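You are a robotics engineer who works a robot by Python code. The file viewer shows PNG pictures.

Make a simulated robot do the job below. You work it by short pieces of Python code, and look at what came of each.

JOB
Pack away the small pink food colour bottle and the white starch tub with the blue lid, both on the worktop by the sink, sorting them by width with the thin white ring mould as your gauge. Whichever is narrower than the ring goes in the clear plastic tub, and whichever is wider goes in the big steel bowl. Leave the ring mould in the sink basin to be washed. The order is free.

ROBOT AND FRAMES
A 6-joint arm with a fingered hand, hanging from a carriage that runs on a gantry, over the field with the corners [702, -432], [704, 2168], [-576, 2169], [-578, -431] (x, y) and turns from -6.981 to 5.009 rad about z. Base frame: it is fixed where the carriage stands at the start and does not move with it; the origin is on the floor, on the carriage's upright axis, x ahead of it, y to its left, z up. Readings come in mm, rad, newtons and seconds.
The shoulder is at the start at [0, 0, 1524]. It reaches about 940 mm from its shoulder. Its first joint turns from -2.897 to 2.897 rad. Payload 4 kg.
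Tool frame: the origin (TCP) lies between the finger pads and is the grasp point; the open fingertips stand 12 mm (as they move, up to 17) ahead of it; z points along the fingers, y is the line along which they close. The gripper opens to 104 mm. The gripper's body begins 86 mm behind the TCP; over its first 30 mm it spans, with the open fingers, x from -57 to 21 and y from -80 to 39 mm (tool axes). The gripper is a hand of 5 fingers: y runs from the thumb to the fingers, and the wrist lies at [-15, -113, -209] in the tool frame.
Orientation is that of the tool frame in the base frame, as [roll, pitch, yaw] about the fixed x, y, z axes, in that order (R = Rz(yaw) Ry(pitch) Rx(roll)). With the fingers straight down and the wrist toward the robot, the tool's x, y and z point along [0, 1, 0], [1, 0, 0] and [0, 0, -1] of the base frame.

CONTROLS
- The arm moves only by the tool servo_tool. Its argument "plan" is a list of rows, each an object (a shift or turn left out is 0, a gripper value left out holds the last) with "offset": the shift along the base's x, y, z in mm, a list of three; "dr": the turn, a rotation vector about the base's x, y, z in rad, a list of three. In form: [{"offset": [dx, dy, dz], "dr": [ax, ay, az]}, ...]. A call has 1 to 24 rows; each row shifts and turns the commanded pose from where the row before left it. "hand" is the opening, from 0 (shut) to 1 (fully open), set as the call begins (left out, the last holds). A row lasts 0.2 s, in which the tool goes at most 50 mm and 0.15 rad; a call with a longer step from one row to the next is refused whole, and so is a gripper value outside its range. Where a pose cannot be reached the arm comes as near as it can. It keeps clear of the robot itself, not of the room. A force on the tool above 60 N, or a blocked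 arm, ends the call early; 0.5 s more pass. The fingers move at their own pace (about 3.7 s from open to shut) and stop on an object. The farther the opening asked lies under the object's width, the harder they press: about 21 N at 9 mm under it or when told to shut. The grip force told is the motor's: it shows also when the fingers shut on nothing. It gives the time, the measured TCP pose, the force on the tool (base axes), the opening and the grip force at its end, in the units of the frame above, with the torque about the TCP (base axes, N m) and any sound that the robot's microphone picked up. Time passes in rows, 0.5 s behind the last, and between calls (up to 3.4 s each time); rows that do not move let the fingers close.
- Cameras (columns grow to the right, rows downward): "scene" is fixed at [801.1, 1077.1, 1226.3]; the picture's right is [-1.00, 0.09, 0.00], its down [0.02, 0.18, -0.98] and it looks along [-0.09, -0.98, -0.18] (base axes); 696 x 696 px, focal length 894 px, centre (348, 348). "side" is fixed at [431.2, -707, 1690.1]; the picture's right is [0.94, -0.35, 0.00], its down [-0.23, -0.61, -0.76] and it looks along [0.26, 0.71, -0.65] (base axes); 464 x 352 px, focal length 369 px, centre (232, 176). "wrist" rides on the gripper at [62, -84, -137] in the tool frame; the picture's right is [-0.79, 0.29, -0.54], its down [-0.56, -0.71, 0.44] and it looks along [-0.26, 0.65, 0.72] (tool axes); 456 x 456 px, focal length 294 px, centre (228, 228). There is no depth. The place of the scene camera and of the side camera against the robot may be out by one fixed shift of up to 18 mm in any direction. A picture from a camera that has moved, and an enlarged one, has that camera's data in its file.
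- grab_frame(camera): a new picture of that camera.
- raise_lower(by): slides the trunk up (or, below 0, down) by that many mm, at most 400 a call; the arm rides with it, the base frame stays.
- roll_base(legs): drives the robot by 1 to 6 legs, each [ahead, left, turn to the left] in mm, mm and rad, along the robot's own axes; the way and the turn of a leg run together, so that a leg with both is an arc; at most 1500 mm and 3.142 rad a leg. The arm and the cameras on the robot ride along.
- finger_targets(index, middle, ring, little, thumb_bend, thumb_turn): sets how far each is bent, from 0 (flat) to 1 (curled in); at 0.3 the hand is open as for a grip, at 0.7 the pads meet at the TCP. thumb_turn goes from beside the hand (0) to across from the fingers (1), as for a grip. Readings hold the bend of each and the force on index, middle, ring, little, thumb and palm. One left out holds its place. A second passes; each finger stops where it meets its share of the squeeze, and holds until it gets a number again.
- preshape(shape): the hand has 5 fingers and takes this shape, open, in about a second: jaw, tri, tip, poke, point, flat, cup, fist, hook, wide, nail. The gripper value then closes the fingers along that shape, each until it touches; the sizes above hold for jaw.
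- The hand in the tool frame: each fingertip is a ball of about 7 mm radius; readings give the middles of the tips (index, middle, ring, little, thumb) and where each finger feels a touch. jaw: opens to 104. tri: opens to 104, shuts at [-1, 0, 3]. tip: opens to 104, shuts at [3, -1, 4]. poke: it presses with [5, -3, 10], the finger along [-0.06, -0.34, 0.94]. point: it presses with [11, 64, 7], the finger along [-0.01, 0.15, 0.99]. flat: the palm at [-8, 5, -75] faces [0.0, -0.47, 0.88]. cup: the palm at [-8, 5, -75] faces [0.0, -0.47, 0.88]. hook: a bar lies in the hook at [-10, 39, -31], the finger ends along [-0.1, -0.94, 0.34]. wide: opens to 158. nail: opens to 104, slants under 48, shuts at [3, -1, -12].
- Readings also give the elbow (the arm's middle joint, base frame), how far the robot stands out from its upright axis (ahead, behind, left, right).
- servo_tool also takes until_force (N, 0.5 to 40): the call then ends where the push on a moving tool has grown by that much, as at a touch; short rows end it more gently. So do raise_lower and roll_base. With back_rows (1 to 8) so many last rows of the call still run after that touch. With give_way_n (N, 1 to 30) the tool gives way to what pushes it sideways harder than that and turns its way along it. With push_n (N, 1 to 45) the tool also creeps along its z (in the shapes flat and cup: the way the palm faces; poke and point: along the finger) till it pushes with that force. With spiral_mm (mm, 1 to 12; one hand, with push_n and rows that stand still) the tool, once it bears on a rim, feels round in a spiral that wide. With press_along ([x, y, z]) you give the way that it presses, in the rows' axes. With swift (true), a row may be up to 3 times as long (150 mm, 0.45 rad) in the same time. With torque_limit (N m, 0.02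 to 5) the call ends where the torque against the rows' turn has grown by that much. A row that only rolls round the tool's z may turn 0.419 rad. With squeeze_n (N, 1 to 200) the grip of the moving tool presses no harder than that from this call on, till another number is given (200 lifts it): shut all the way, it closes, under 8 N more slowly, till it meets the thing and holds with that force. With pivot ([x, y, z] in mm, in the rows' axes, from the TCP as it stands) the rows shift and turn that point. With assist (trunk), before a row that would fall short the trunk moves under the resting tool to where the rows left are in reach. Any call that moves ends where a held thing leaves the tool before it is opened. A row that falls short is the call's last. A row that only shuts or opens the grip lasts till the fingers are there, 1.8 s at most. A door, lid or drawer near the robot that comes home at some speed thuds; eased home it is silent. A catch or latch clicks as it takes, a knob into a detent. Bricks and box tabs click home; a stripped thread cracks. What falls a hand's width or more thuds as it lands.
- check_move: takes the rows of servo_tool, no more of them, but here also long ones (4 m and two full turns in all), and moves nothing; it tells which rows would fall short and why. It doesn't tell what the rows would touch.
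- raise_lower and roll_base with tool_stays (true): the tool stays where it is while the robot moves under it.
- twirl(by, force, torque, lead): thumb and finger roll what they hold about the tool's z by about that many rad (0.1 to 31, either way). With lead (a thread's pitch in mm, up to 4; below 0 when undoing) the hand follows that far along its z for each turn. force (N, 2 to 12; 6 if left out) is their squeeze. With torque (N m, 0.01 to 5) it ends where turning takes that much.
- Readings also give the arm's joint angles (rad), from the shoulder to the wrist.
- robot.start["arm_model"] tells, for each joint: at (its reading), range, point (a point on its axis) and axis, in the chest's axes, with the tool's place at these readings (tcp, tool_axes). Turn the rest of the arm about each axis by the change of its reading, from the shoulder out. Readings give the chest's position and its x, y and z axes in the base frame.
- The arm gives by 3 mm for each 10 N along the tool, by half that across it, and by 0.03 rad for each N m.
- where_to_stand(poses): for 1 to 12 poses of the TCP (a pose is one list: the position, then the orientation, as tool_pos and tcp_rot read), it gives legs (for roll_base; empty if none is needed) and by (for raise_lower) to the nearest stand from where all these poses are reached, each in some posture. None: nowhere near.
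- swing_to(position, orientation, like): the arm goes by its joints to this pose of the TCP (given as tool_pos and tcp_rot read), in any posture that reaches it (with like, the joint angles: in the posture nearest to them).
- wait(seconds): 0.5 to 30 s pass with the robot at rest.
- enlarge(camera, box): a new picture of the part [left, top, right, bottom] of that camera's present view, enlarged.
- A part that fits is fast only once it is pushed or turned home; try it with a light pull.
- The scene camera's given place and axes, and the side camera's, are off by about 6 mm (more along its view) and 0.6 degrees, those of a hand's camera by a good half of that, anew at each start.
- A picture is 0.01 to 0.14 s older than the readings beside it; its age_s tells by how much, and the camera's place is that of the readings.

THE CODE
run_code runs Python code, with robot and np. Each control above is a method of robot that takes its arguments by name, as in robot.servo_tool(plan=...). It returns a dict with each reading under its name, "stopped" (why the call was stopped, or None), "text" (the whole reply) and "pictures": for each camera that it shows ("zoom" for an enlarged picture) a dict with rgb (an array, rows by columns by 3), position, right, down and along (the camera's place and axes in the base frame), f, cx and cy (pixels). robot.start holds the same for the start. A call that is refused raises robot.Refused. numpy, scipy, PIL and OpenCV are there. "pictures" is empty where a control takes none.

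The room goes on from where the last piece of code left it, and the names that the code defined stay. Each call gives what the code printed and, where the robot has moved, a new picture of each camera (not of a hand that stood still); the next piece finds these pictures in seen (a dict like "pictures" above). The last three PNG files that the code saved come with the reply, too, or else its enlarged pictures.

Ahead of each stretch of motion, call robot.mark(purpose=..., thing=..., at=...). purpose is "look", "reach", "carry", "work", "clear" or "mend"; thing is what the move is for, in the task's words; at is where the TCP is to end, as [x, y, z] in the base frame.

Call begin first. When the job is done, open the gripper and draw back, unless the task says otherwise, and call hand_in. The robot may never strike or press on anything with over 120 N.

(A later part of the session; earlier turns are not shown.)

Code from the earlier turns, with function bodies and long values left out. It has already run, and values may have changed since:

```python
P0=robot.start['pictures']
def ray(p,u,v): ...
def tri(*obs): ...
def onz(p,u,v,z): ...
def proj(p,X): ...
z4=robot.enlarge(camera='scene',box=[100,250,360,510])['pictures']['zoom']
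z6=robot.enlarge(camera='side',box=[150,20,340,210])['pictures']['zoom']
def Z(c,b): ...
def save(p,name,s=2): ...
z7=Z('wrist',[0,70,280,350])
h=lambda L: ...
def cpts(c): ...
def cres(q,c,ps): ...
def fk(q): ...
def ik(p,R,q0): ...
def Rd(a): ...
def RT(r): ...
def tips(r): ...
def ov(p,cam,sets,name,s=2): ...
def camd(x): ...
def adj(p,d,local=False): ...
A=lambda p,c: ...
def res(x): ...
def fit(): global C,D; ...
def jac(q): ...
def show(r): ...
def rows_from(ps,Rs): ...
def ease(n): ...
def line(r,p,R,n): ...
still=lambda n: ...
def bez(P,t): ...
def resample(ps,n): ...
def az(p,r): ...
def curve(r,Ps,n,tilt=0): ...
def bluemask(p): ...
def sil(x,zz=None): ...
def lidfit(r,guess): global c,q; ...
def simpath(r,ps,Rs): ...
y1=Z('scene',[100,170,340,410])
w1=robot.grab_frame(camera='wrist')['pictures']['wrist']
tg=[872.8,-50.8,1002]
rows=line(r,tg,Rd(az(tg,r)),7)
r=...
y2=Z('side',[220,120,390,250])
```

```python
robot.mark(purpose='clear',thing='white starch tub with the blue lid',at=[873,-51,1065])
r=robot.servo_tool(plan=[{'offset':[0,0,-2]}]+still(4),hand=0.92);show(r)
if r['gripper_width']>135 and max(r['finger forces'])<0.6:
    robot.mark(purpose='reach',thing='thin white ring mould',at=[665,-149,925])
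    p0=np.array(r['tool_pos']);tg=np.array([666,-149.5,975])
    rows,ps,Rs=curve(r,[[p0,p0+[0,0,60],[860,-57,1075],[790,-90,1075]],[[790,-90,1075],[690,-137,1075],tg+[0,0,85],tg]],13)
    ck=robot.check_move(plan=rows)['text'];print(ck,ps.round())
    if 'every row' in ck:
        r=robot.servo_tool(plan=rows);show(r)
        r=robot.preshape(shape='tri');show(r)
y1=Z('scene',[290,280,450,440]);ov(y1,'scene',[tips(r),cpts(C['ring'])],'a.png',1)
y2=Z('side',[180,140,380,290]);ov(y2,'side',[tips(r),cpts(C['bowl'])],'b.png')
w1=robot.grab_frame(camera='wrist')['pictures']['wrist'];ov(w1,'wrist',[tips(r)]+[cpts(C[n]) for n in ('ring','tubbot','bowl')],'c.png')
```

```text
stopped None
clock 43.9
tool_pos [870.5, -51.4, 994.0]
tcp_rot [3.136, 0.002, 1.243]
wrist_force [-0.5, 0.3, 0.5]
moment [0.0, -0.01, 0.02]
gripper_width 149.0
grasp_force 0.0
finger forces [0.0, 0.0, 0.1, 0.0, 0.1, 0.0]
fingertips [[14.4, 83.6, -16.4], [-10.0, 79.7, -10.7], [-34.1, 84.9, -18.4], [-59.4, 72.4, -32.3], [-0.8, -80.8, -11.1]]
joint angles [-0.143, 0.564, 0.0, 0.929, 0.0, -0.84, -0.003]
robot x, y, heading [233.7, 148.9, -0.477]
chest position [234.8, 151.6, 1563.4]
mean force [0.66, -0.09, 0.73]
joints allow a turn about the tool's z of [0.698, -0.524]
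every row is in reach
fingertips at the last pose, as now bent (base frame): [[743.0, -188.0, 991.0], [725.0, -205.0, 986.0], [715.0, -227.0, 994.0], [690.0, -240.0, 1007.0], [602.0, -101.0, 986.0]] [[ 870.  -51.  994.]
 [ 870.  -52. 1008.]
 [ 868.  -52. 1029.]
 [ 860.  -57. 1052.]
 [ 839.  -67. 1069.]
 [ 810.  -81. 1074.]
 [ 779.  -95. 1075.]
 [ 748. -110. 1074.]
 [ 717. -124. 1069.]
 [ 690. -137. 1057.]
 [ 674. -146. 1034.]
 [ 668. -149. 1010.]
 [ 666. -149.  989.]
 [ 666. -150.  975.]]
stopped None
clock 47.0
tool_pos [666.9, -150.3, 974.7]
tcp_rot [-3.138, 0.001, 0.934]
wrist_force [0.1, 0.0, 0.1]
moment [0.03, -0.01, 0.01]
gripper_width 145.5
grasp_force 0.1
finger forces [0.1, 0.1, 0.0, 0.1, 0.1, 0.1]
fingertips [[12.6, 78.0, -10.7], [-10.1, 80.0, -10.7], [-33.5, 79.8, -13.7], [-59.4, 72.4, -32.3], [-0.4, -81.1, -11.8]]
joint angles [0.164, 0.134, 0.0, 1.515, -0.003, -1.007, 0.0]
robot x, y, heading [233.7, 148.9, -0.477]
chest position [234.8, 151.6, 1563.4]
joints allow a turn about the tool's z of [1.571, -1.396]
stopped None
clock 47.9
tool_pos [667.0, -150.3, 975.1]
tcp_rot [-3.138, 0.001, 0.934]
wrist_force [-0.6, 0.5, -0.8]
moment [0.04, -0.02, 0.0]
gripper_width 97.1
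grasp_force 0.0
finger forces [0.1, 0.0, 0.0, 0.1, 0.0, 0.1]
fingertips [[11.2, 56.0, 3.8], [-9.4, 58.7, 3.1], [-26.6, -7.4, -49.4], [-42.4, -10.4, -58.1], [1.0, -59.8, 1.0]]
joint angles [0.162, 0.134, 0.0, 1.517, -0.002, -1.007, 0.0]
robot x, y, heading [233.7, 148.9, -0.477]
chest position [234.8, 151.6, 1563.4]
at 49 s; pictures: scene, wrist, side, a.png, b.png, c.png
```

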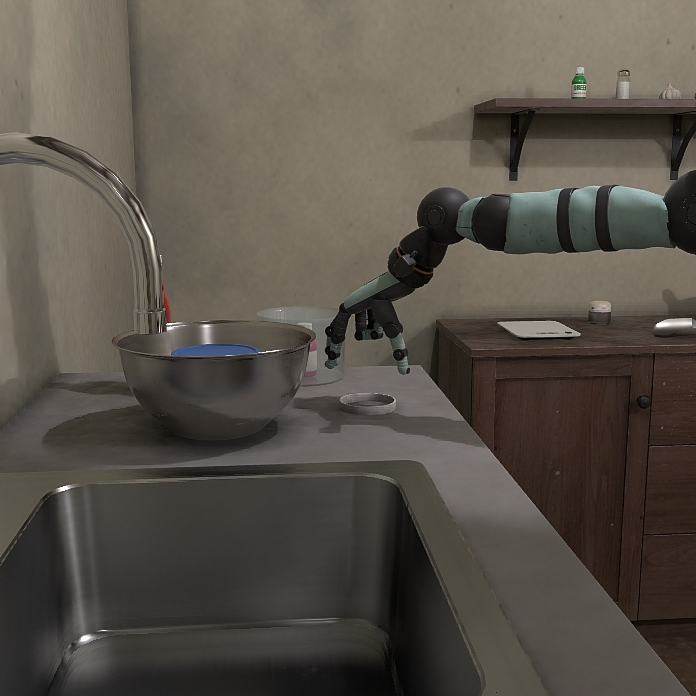

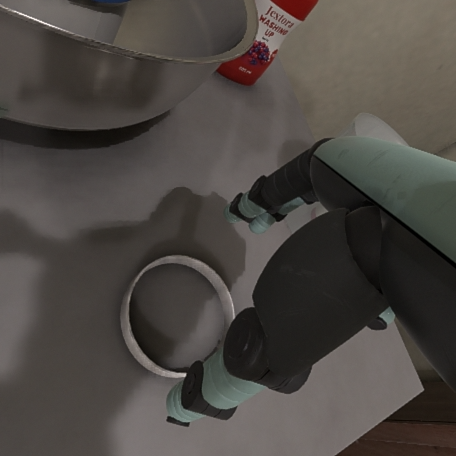

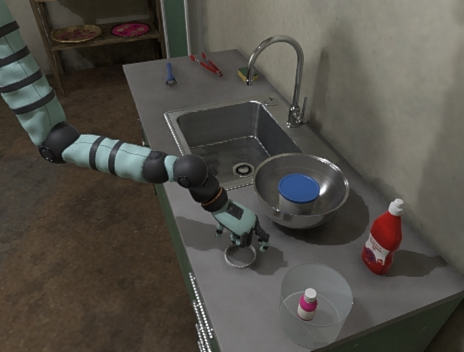

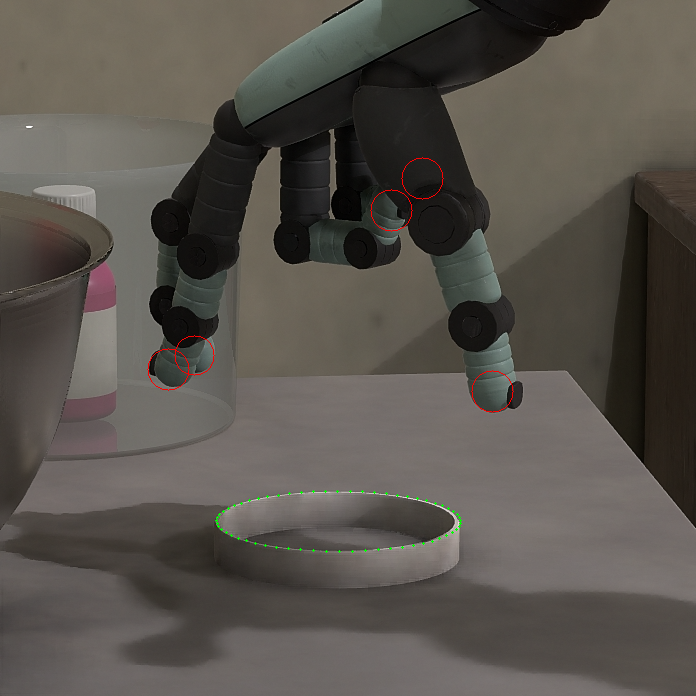

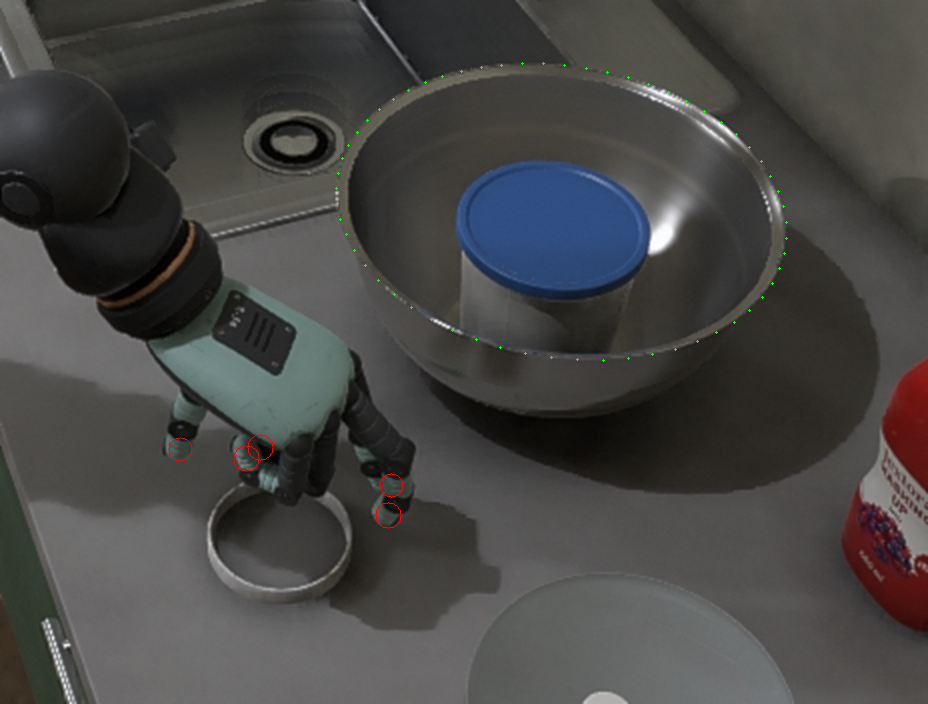

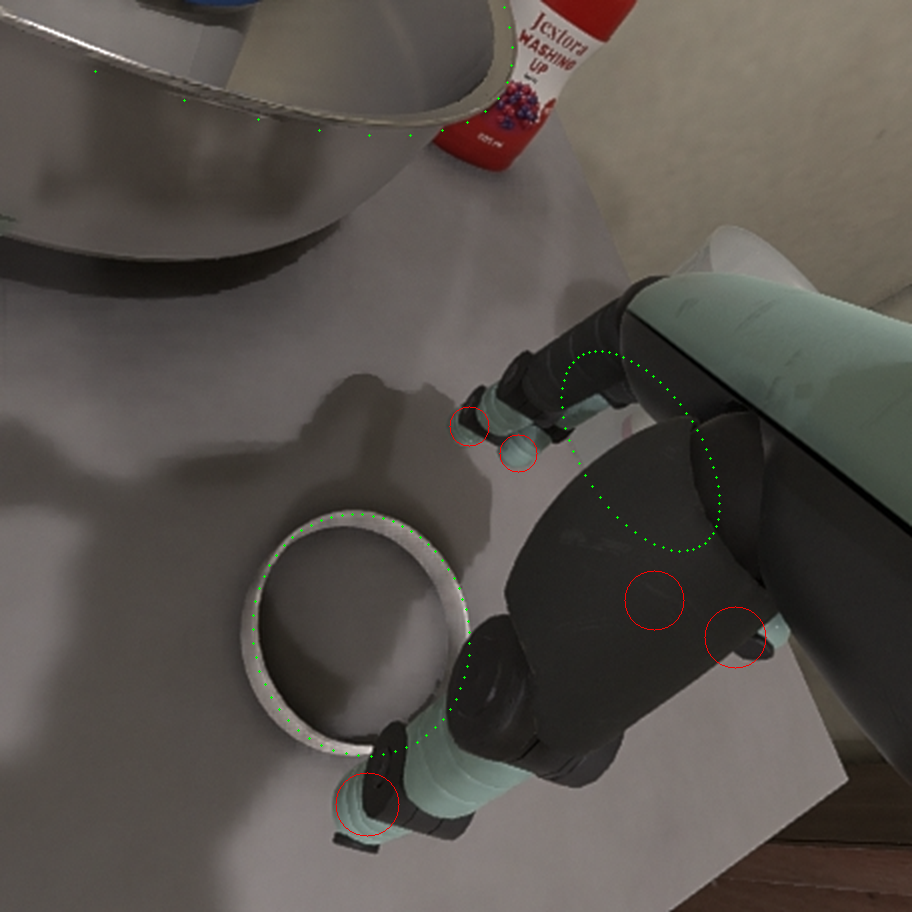

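```python
robot.mark(purpose='reach',thing='thin white ring mould',at=[666,-149,925])
tg=[666.3,-149.3,932]
r=robot.servo_tool(plan=line(r,tg,Rd(az(tg,r)),4),hand=0.92,squeeze_n=9);show(r)
r=robot.servo_tool(plan=[{'offset':[0,0,-1.5]}]*6,until_force=2);show(r)
y1=Z('scene',[310,330,430,450]);ov(y1,'scene',[tips(r)],'a.png',1)
```

```text
stopped None
clock 50.6
tool_pos [665.7, -149.3, 930.7]
tcp_rot [-3.138, 0.001, 0.934]
wrist_force [0.1, 0.6, -0.8]
moment [0.0, 0.01, -0.01]
gripper_width 93.9
grasp_force 0.0
finger forces [0.1, 0.0, 0.0, 0.0, 0.0, 0.0]
fingertips [[10.8, 54.5, 4.0], [-10.0, 55.9, 4.1], [-25.5, -6.9, -55.2], [-41.9, -9.7, -62.2], [0.8, -55.9, 1.5]]
joint angles [0.162, 0.143, 0.0, 1.37, -0.002, -0.871, 0.0]
robot x, y, heading [233.7, 148.9, -0.477]
chest position [234.8, 151.6, 1563.4]
joints allow a turn about the tool's z of [1.396, -1.222]
stopped None
clock 52.2
tool_pos [666.4, -148.2, 922.7]
tcp_rot [-3.138, 0.001, 0.934]
wrist_force [0.0, -0.1, 0.0]
moment [-0.03, -0.04, 0.01]
gripper_width 93.9
grasp_force 0.0
finger forces [0.0, 0.0, 0.0, 0.1, 0.0, 0.0]
fingertips [[10.8, 54.5, 4.0], [-10.0, 55.9, 4.1], [-25.5, -6.9, -55.2], [-41.9, -9.7, -62.2], [0.8, -55.9, 1.5]]
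joint angles [0.161, 0.145, 0.0, 1.34, 0.002, -0.843, 0.0]
robot x, y, heading [233.7, 148.9, -0.477]
chest position [234.8, 151.7, 1563.4]
joints allow a turn about the tool's z of [1.396, -1.222]
at 52 s; pictures: scene, wrist, side, a.png
```

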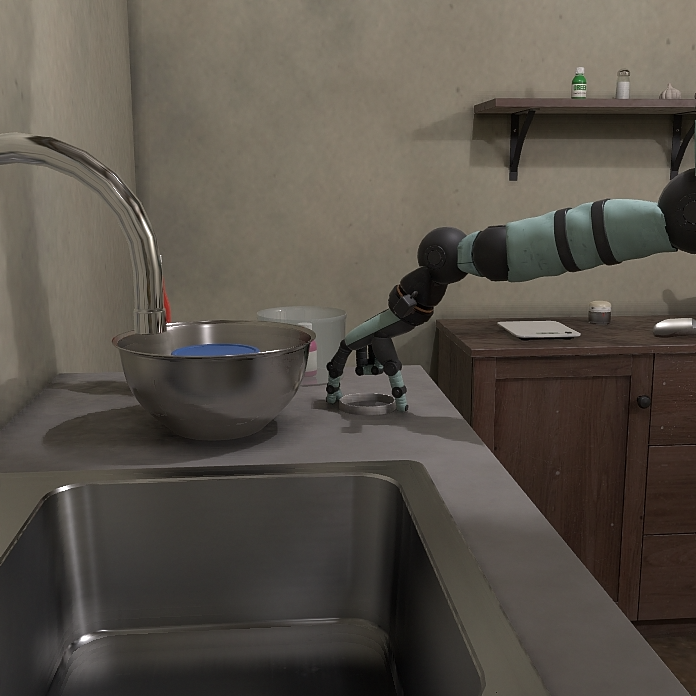

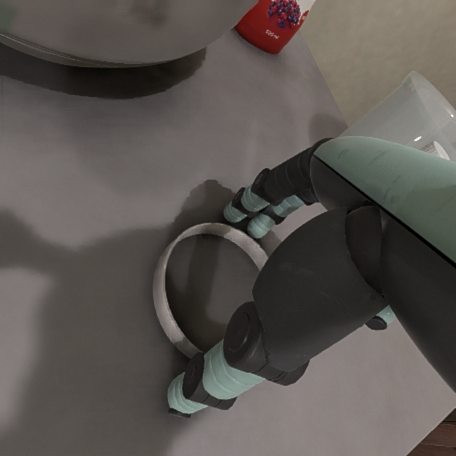

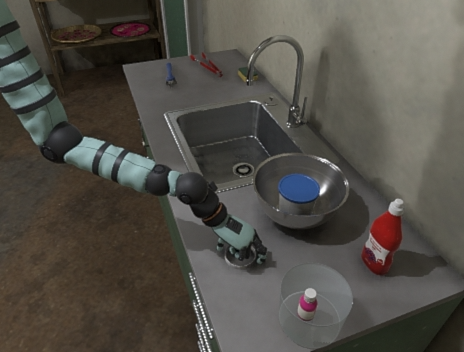

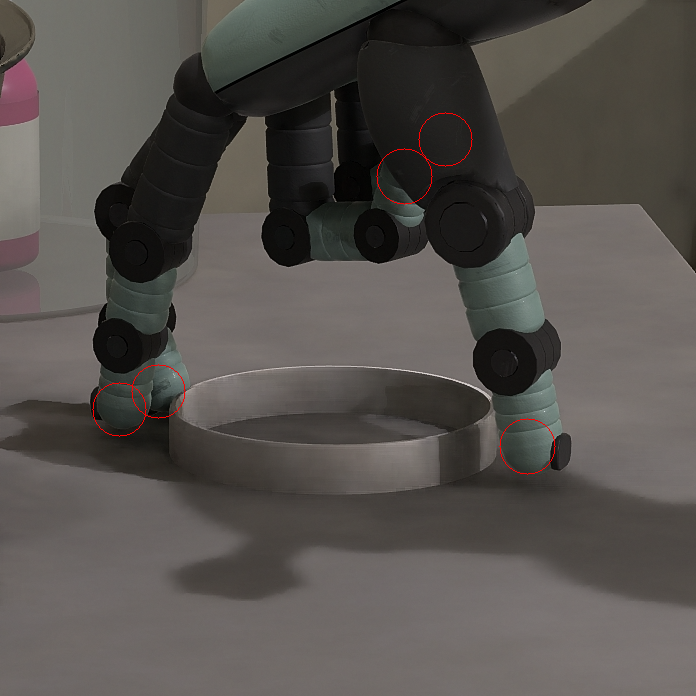

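```python
r=robot.servo_tool(plan=still(2),hand=0.0,squeeze_n=9);show(r)
y1=Z('scene',[310,330,430,450]);ov(y1,'scene',[tips(r)],'a.png',1)
for n,u in [('rim near mid',(400,672)),('rim near right',(700,840)),('rim far',(650,293)),('rim right',(850,620)),('rim left',(270,275))]:
    print(n,onz(A(z7,'wrist'),u[0]/2,u[1]/2,914).round())
print('scene rim',onz(A(P0['scene'],'scene'),440,580,914).round(),onz(A(P0['scene'],'scene'),230,478,914).round())
print('spout',tri((A(z4,'scene'),135,218),(A(z6,'side'),241,120)))
for zf in (735,745,755): print(zf,onz(A(P0['scene'],'scene'),230,624,zf).round(),onz(A(z7,'wrist'),355,350,zf).round())
for zc_ in (1563,1500,1450,1400):
    rr=dict(r);rr['chest position']=[234.8,151.7,zc_];print(zc_)
    ps=np.array([[820,265,z] for z in (960,900,850,800,750)],float)
    simpath(rr,ps,[Rd(az(p,r)) for p in ps])
```

```text
stopped None
clock 54.3
tool_pos [666.3, -148.3, 922.6]
tcp_rot [-3.138, 0.001, 0.934]
wrist_force [0.0, 0.6, 0.5]
moment [0.02, 0.0, 0.02]
gripper_width 77.6
grasp_force 9.1
finger forces [4.2, 3.6, 0.0, 0.1, 7.2, 0.1]
fingertips [[9.4, 42.7, 3.8], [-9.4, 45.2, 3.8], [-25.9, -6.4, -62.9], [-41.8, -10.0, -67.9], [-0.2, -45.6, 3.9]]
joint angles [0.161, 0.145, 0.0, 1.34, 0.002, -0.843, 0.0]
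robot x, y, heading [233.7, 148.9, -0.477]
chest position [234.8, 151.6, 1563.4]
mean force [0.02, 0.16, -0.01]
touch [[7.5, 37.9, 3.8], [-9.5, 40.4, 4.2], None, None, [-1.2, -40.9, 2.2]]
joints allow a turn about the tool's z of [1.396, -1.222]
rim near mid [663. 406. 914.]
rim near right [667. 201. 914.]
rim far [1043.  401.  914.]
rim right [880. 141. 914.]
rim left [840. 602. 914.]
scene rim [669. 414. 914.] [850. 143. 914.]
spout (array([ 899. ,  368. , 1116.5]), [1.1, 1.1])
735 [856. 132. 735.] [862. 153. 735.]
745 [855. 151. 745.] [856. 157. 745.]
755 [854. 170. 755.] [850. 161. 755.]
1563
[820. 265. 960.] [-0.64  0.34  1.19 -0.   -0.88 -0.  ] 0.0 det -0.98 bot 882 gap tub 491 gap bowl 131
[820. 265. 900.] [-0.64  0.4   0.91 -0.   -0.66 -0.  ] 0.0 det -0.98 bot 822 gap tub 491 gap bowl 131
[820. 265. 850.] [-0.64  0.54  0.49 -0.   -0.38 -0.  ] 0.0 det -0.49 bot 772 gap tub 491 gap bowl 131
[820. 265. 800.] [-0.65  0.61  0.21  0.01 -0.15  0.  ] 29.5 det -0.0 bot 722 gap tub 491 gap bowl 131
[820. 265. 750.] [-0.65  0.56  0.21  0.02 -0.08  0.01] 67.7 det 0.0 bot 672 gap tub 491 gap bowl 131
1500
[820. 265. 960.] [-0.64  0.33  1.4  -0.   -1.08  0.  ] 0.0 det -0.76 bot 882 gap tub 491 gap bowl 131
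[820. 265. 900.] [-0.64  0.34  1.2  -0.   -0.89 -0.  ] 0.0 det -0.97 bot 822 gap tub 491 gap bowl 131
[820. 265. 850.] [-0.64  0.38  0.98 -0.   -0.71 -0.  ] 0.0 det -1.01 bot 772 gap tub 491 gap bowl 131
[820. 265. 800.] [-0.64  0.48  0.64 -0.   -0.48 -0.  ] 0.0 det -0.72 bot 722 gap tub 491 gap bowl 131
[820. 265. 750.] [-0.65  0.62  0.21  0.01 -0.17  0.  ] 20.0 det -0.0 bot 672 gap tub 491 gap bowl 131
1450
[820. 265. 960.] [-0.64  0.34  1.53 -0.   -1.23  0.  ] 0.0 det -0.51 bot 882 gap tub 491 gap bowl 131
[820. 265. 900.] [-0.64  0.33  1.37 -0.   -1.05  0.  ] 0.0 det -0.81 bot 822 gap tub 491 gap bowl 131
[820. 265. 850.] [-0.64  0.34  1.2  -0.   -0.89 -0.  ] 0.0 det -0.97 bot 772 gap tub 491 gap bowl 131
[820. 265. 800.] [-0.64  0.38  0.98 -0.   -0.71 -0.  ] 0.0 det -1.01 bot 722 gap tub 491 gap bowl 131
[820. 265. 750.] [-0.64  0.48  0.64 -0.   -0.48 -0.  ] 0.0 det -0.72 bot 672 gap tub 491 gap bowl 131
1400
[820. 265. 960.] [-0.64  0.38  1.64 -0.   -1.37  0.  ] 0.0 det -0.23 bot 882 gap tub 491 gap bowl 131
[820. 265. 900.] [-0.64  0.34  1.51 -0.   -1.2   0.  ] 0.0 det -0.56 bot 822 gap tub 491 gap bowl 131
[820. 265. 850.] [-0.64  0.33  1.37 -0.   -1.05  0.  ] 0.0 det -0.81 bot 772 gap tub 491 gap bowl 131
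[820. 265. 800.] [-0.64  0.34  1.2  -0.   -0.89 -0.  ] 0.0 det -0.97 bot 722 gap tub 491 gap bowl 131
[820. 265. 750.] [-0.64  0.38  0.98 -0.   -0.71 -0.  ] 0.0 det -1.01 bot 672 gap tub 491 gap bowl 131
at 54 s; pictures: scene, wrist, side, a.png
```

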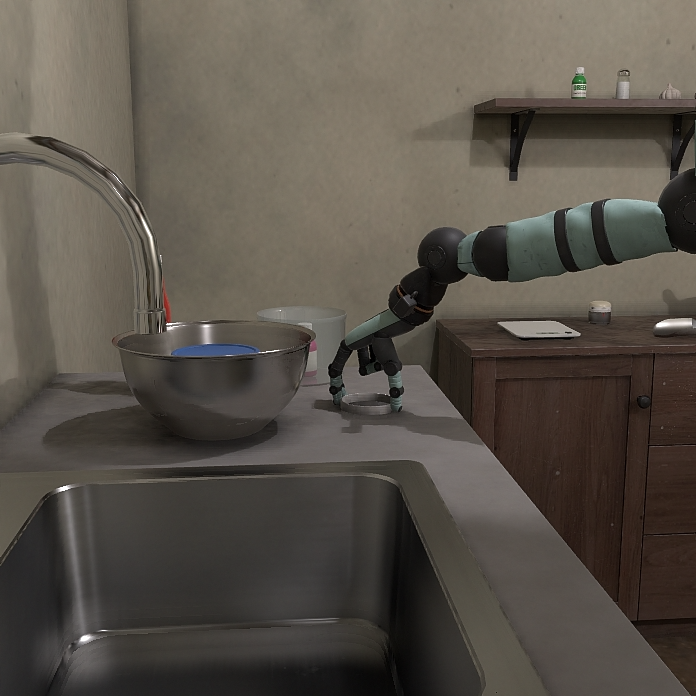

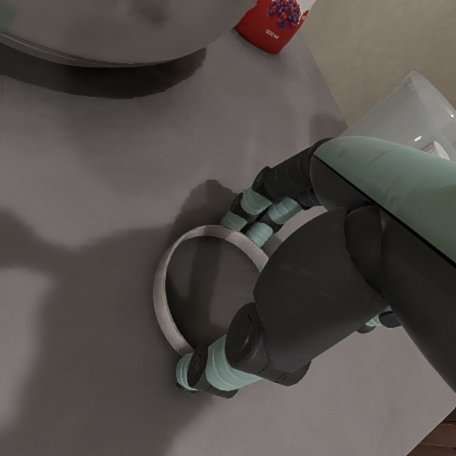

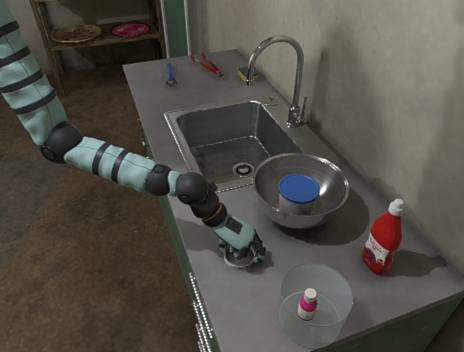

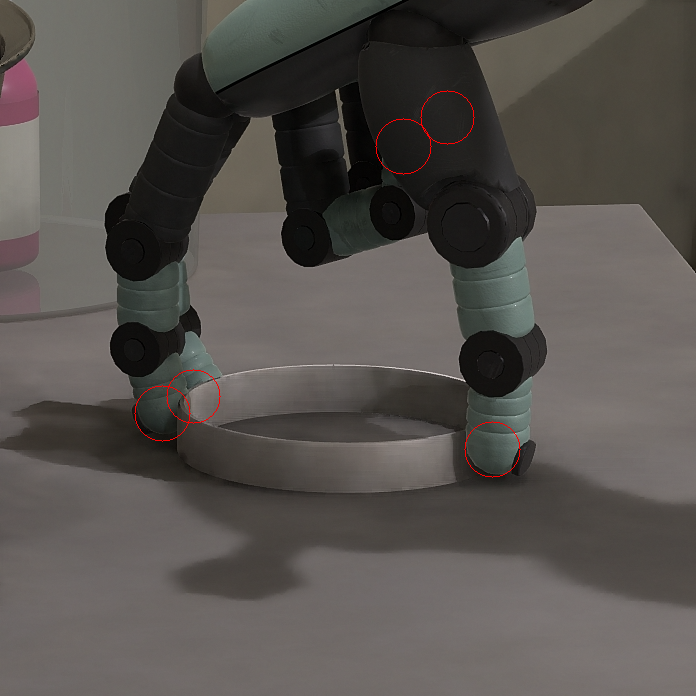

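```python
robot.mark(purpose='carry',thing='thin white ring mould',at=[840,255,756])
p0=np.array(r['tool_pos']);tg=np.array([840,255,900.])
rows,ps,Rs=curve(r,[[p0,p0+[0,0,45],[648,-110,975],[650,-45,978]],[[650,-45,978],[654,90,984],[760,215,990],[840,255,990],tg]],17)
print(np.c_[ps.round(),(np.linalg.norm(ps[:,:2]-C['bowl'][:2],axis=1)-130).round()])
ck=robot.check_move(plan=rows)['text'];print(ck)
if 'every row' in ck:
    r=robot.servo_tool(plan=rows);show(r)
w2=robot.grab_frame(camera='wrist')['pictures']['wrist'];ov(w2,'wrist',[tips(r),cpts(list(C['drain'])+[47])],'c.png')
```

```text
[[ 666. -148.  923.   96.]
 [ 665. -146.  939.   96.]
 [ 661. -135.  957.   95.]
 [ 655. -112.  969.   94.]
 [ 651.  -81.  975.   93.]
 [ 650.  -46.  978.   94.]
 [ 654.   -8.  980.   95.]
 [ 664.   31.  981.   98.]
 [ 678.   69.  983.  103.]
 [ 698.  106.  984.  111.]
 [ 720.  141.  984.  122.]
 [ 745.  172.  983.  135.]
 [ 771.  200.  979.  149.]
 [ 796.  223.  971.  163.]
 [ 818.  241.  957.  175.]
 [ 833.  251.  937.  183.]
 [ 839.  254.  916.  185.]
 [ 840.  255.  900.  186.]]
every row is in reach
fingertips at the last pose, as now bent (base frame): [[881.0, 270.0, 896.0], [886.0, 251.0, 896.0], [837.0, 228.0, 963.0], [836.0, 212.0, 967.0], [795.0, 248.0, 896.0]]
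stopped None
clock 58.2
tool_pos [840.8, 255.0, 901.3]
tcp_rot [3.137, -0.005, 1.711]
wrist_force [-0.1, -0.1, -0.1]
moment [-0.01, 0.0, -0.02]
gripper_width 78.1
grasp_force 9.0
finger forces [4.1, 3.4, 0.0, 0.0, 7.2, 0.0]
fingertips [[9.4, 42.7, 3.8], [-9.4, 45.2, 3.8], [-26.8, -3.1, -66.8], [-43.4, -7.3, -70.3], [0.5, -46.3, 4.3]]
joint angles [-0.62, 0.466, 0.0, 0.794, -0.002, -0.607, 0.007]
robot x, y, heading [233.7, 148.9, -0.477]
chest position [234.8, 151.6, 1563.4]
touch [[8.6, 38.7, 4.3], [-9.5, 40.6, 3.5], None, None, [-0.4, -41.6, 1.7]]
joints allow a turn about the tool's z of [0.698, -0.524]
at 58 s; pictures: scene, wrist, side, c.png
```

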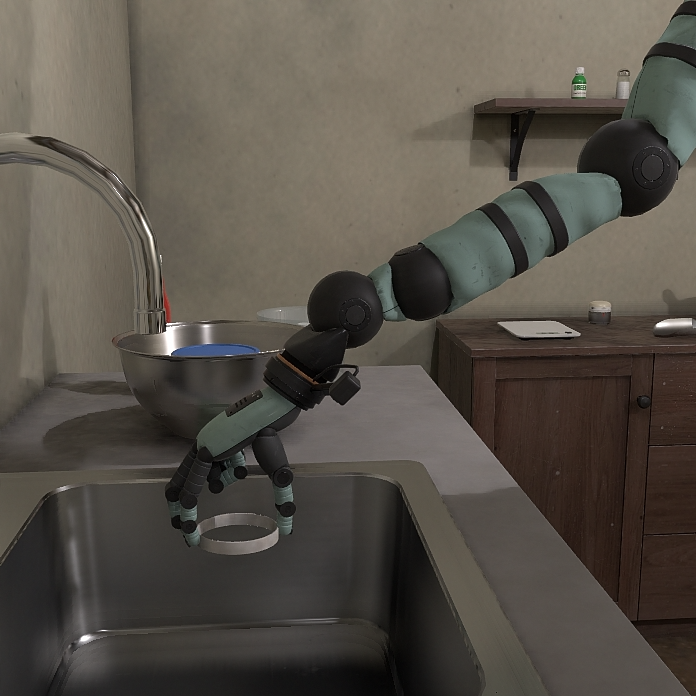

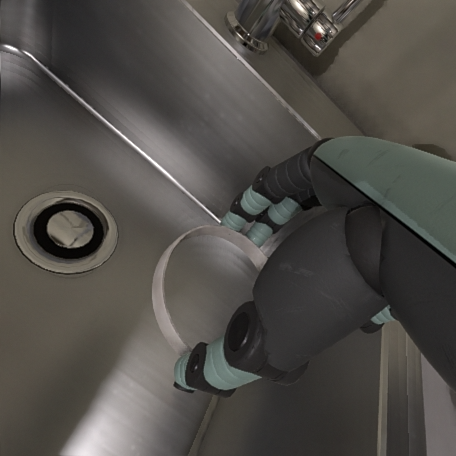

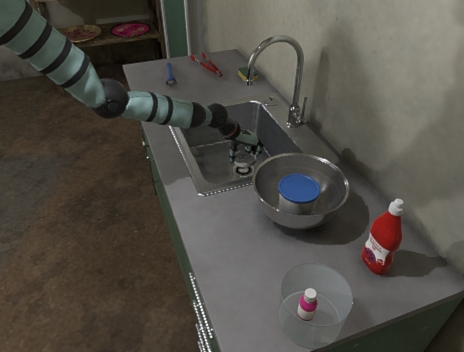

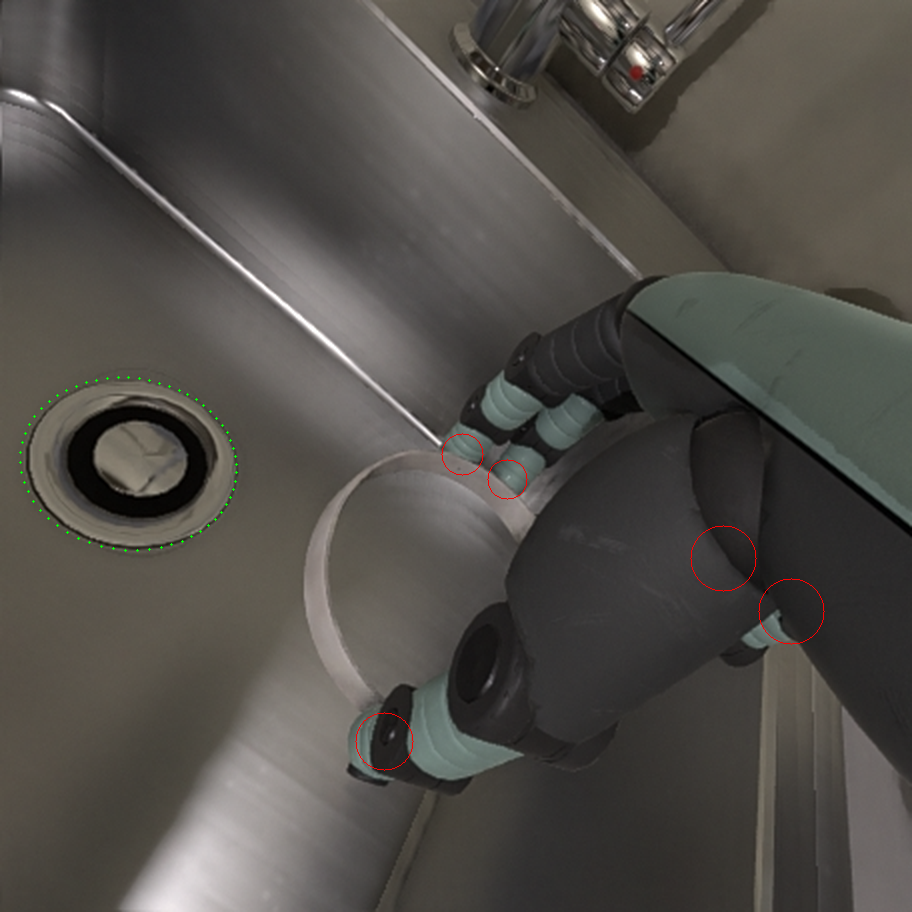

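```python
r=robot.raise_lower(by=-135);show(r)
if not r['stopped']:
    r=robot.servo_tool(plan=[{'offset':[0,0,-2.5]}]*10,until_force=2.5);show(r)
y1=Z('scene',[130,376,450,696]);save(y1,'a.png',1)
```

```text
stopped None
clock 60.5
tool_pos [839.8, 255.5, 765.5]
tcp_rot [3.137, -0.003, 1.711]
wrist_force [0.0, -0.7, 0.0]
moment [0.04, 0.02, 0.0]
gripper_width 76.0
grasp_force 9.2
finger forces [4.1, 3.3, 0.0, 0.0, 7.1, 0.0]
fingertips [[9.4, 42.7, 3.8], [-9.4, 45.2, 3.8], [-26.8, -3.1, -66.8], [-43.4, -7.3, -70.3], [-0.1, -45.8, 2.9]]
joint angles [-0.62, 0.464, 0.0, 0.794, 0.0, -0.607, 0.007]
robot x, y, heading [233.7, 148.9, -0.477]
chest position [235.7, 152.5, 1428.7]
touch [[7.9, 38.7, 3.4], [-8.7, 40.3, 4.2], None, None, [-1.5, -40.7, 2.8]]
stopped stopped in row 7: the force on the tool changed by as much as was asked; the commanded pose now lies on the row's line, as far along as the tool got
clock 62.5
tool_pos [841.0, 254.7, 752.1]
tcp_rot [3.137, -0.003, 1.711]
wrist_force [-0.7, 0.3, 0.4]
moment [-0.01, 0.02, 0.0]
gripper_width 75.4
grasp_force 9.1
finger forces [4.0, 3.5, 0.0, 0.0, 6.8, 0.1]
fingertips [[9.4, 42.7, 3.8], [-9.4, 45.2, 3.8], [-26.8, -3.1, -66.8], [-43.4, -7.3, -70.3], [0.4, -46.5, 3.5]]
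joint angles [-0.62, 0.499, 0.0, 0.688, 0.0, -0.538, 0.007]
robot x, y, heading [233.7, 148.9, -0.477]
chest position [235.8, 152.5, 1428.7]
touch [[7.9, 38.0, 3.8], [-9.1, 40.3, 3.9], None, None, [-0.7, -41.3, 2.9]]
joints allow a turn about the tool's z of [0.524, -0.349]
stopped in row 7 the force on the tool changed by as much as was asked; the commanded pose now lies on the row's line, as far along as the tool got
at 62 s; pictures: scene, wrist, side, a.png
```

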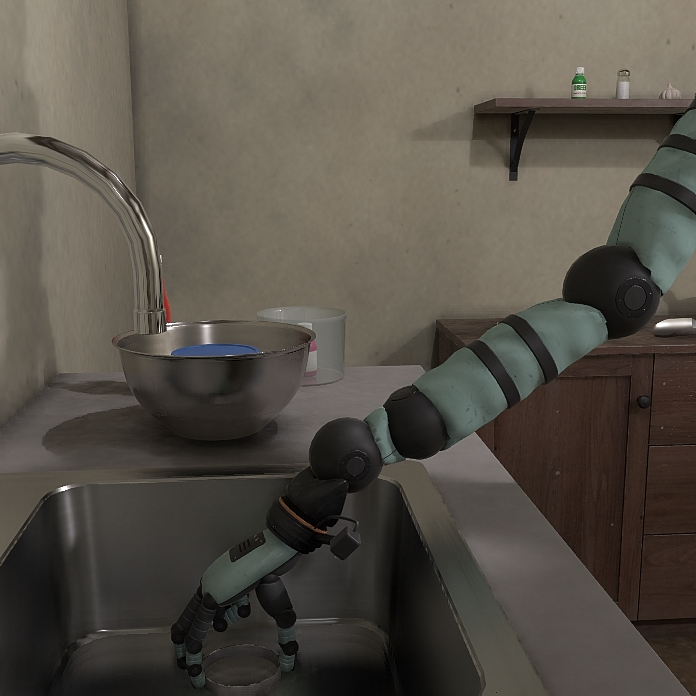

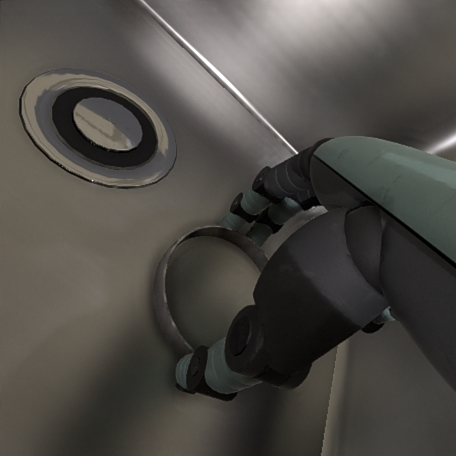

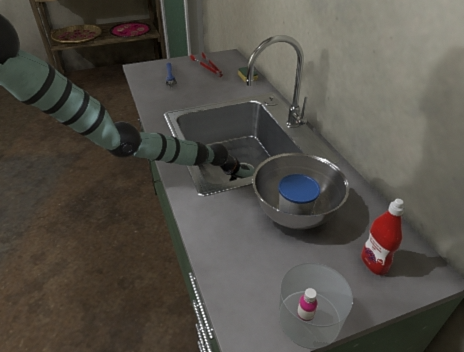

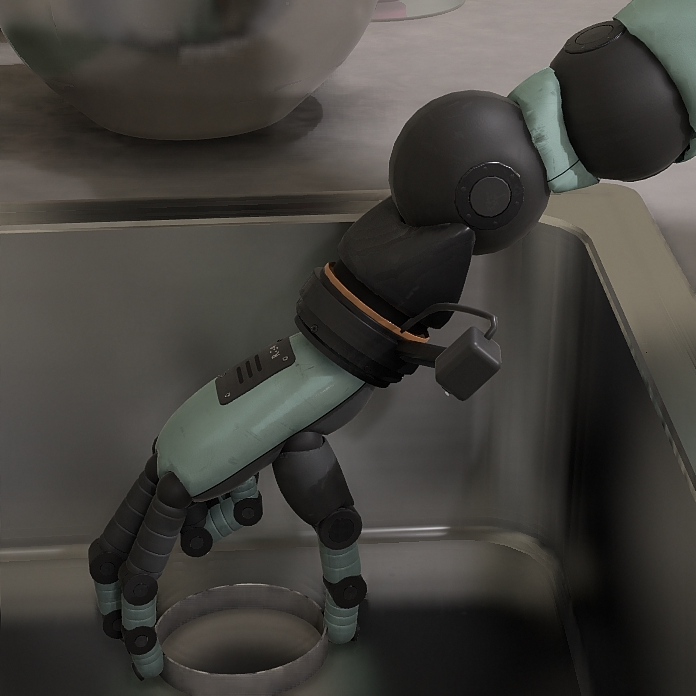

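```python
robot.mark(purpose='clear',thing='thin white ring mould',at=[750,240,1050])
r=robot.servo_tool(plan=still(1),hand=1.0);show(r)
if r['gripper_width']>92:
    r=robot.raise_lower(by=130);show(r)
    p0=np.array(r['tool_pos'])
    rows,ps,Rs=curve(r,[[p0,p0+[0,0,100],[750,240,1050]]],8)
    ck=robot.check_move(plan=rows)['text'];print(ck)
    if 'every row' in ck: r=robot.servo_tool(plan=rows);show(r)
y1=Z('scene',[90,286,500,696]);ov(y1,'scene',[cpts(C['bowl']),cpts(C['tubtop'])],'a.png',1)
y2=Z('side',[200,140,440,352]);save(y2,'b.png')
w3=robot.grab_frame(camera='wrist')['pictures']['wrist'];save(w3,'c.png')
```

```text
stopped None
clock 64.0
tool_pos [840.2, 255.1, 751.6]
tcp_rot [3.137, -0.005, 1.711]
wrist_force [0.2, 0.0, 0.5]
moment [-0.02, 0.0, 0.01]
gripper_width 101.6
grasp_force 0.0
finger forces [0.0, 0.0, 0.0, 0.0, 0.0, 0.1]
fingertips [[10.7, 57.9, 2.3], [-10.2, 59.8, 4.6], [-25.9, -6.7, -56.6], [-41.7, -9.3, -60.9], [0.7, -59.2, 3.0]]
joint angles [-0.621, 0.494, 0.0, 0.696, 0.0, -0.539, 0.007]
robot x, y, heading [233.7, 148.9, -0.477]
chest position [235.7, 152.5, 1428.7]
mean force [-0.08, 0.07, 0.24]
joints allow a turn about the tool's z of [0.524, -0.349]
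stopped None
clock 66.1
tool_pos [837.7, 256.8, 882.7]
tcp_rot [3.137, -0.005, 1.711]
wrist_force [0.0, -0.1, 0.7]
moment [0.03, -0.01, 0.0]
gripper_width 101.2
grasp_force 0.0
finger forces [0.0, 0.0, 0.1, 0.1, 0.1, 0.1]
fingertips [[10.7, 57.9, 2.3], [-10.2, 59.8, 4.6], [-25.9, -6.7, -56.6], [-41.9, -10.7, -62.5], [0.7, -59.2, 3.0]]
joint angles [-0.621, 0.496, 0.0, 0.688, 0.0, -0.534, 0.007]
robot x, y, heading [233.7, 148.9, -0.477]
chest position [235.1, 150.4, 1559.2]
every row is in reach
fingertips at the last pose, as now bent (base frame): [[808.0, 258.0, 1046.0], [812.0, 237.0, 1045.0], [749.0, 212.0, 1105.0], [748.0, 196.0, 1112.0], [693.0, 230.0, 1047.0]]
stopped None
clock 68.2
tool_pos [752.1, 239.1, 1049.0]
tcp_rot [3.14, 0.004, 1.719]
wrist_force [0.0, 0.5, 0.9]
moment [0.0, -0.01, 0.04]
gripper_width 101.2
grasp_force 0.1
finger forces [0.1, 0.0, 0.0, 0.1, 0.0, 0.0]
fingertips [[10.7, 57.9, 2.3], [-10.2, 59.8, 4.6], [-25.9, -6.7, -56.6], [-41.9, -10.7, -62.5], [0.7, -59.2, 3.0]]
joint angles [-0.607, 0.143, 0.0, 1.747, -0.019, -1.244, 0.005]
robot x, y, heading [233.7, 148.9, -0.477]
chest position [235.1, 150.4, 1559.2]
joints allow a turn about the tool's z of [0.0, 0.0]
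at 68 s; pictures: scene, wrist, side, a.png, b.png, c.png
```

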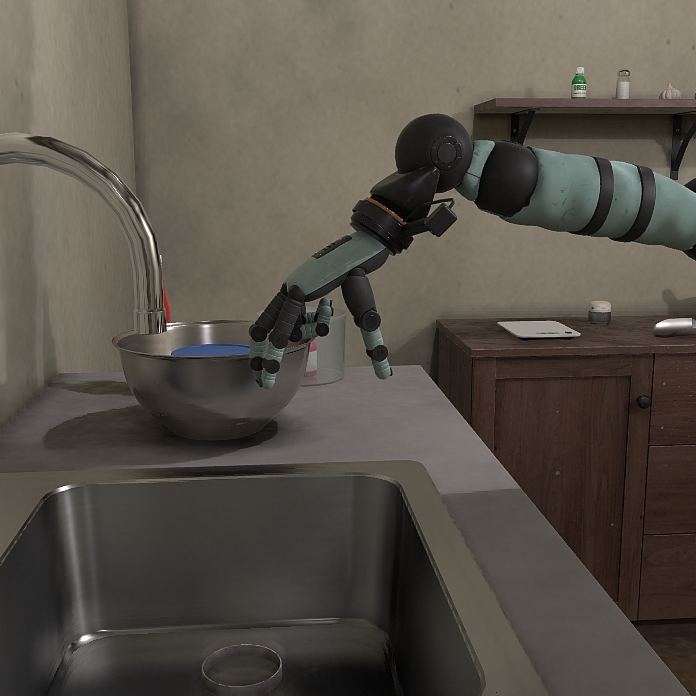

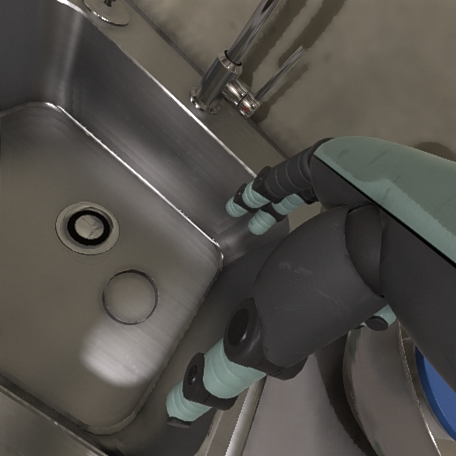

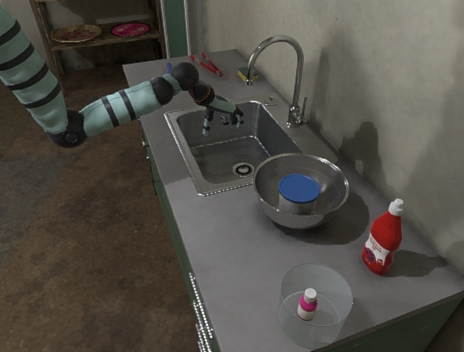

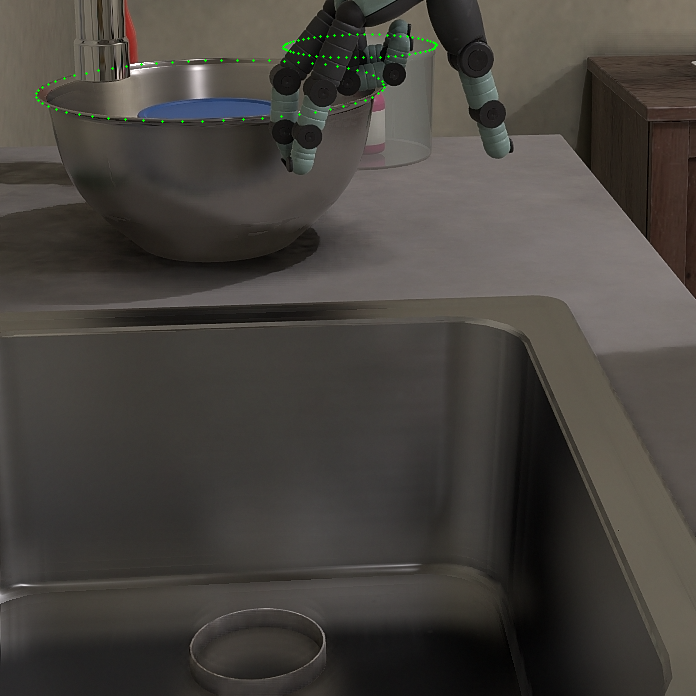

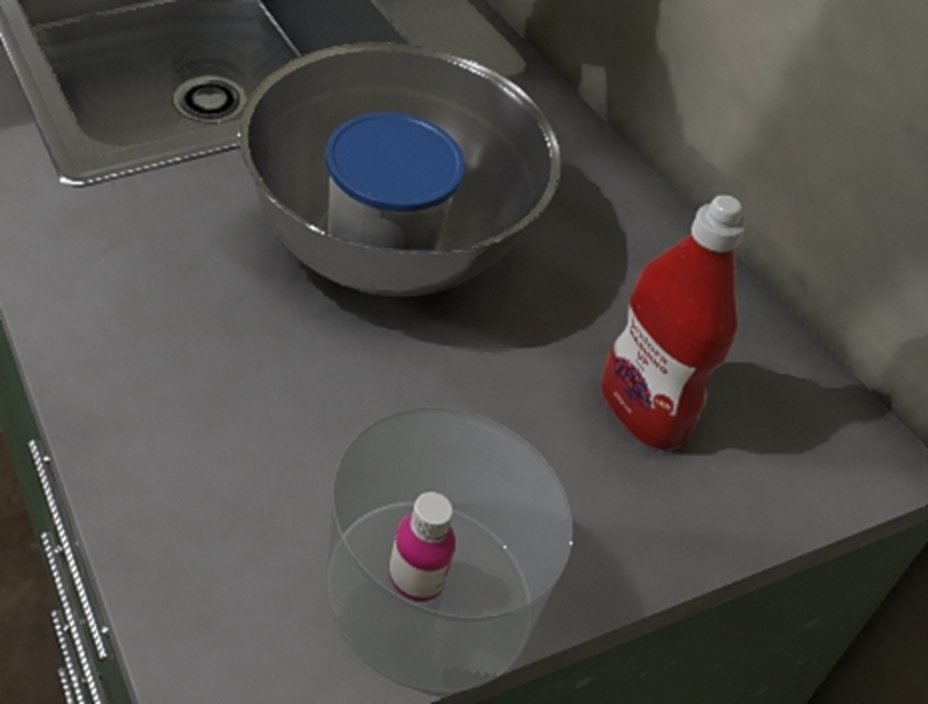

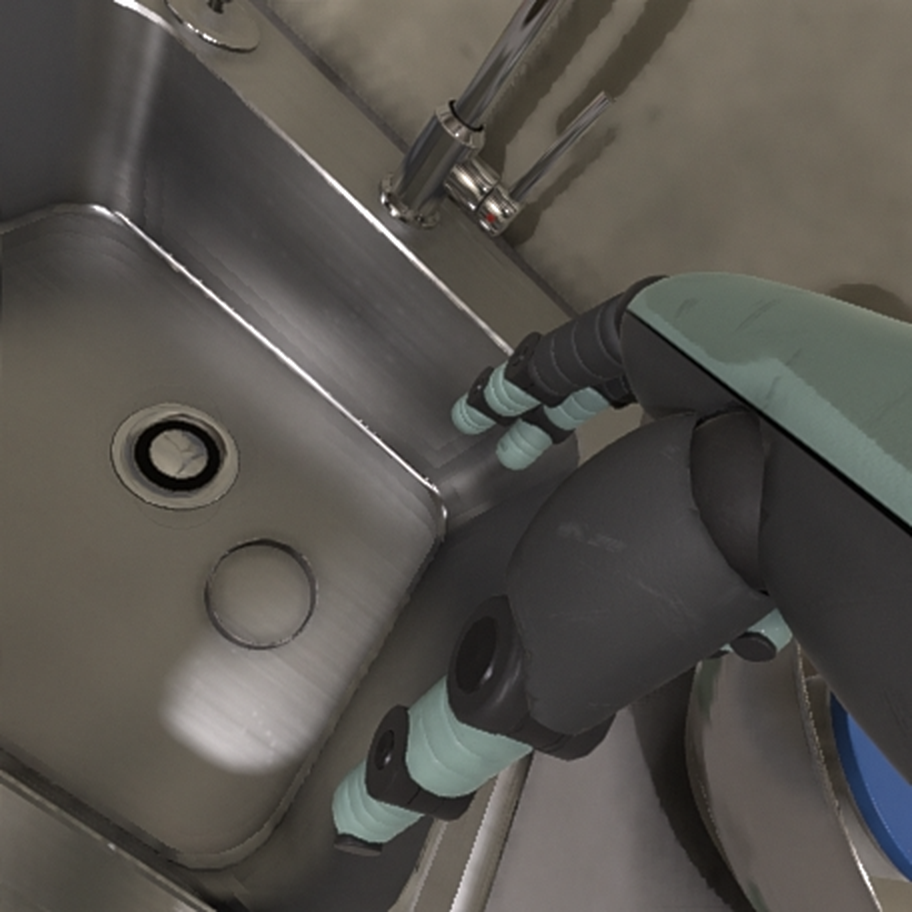

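Request:
hand_in()

```text
Handed in.
```

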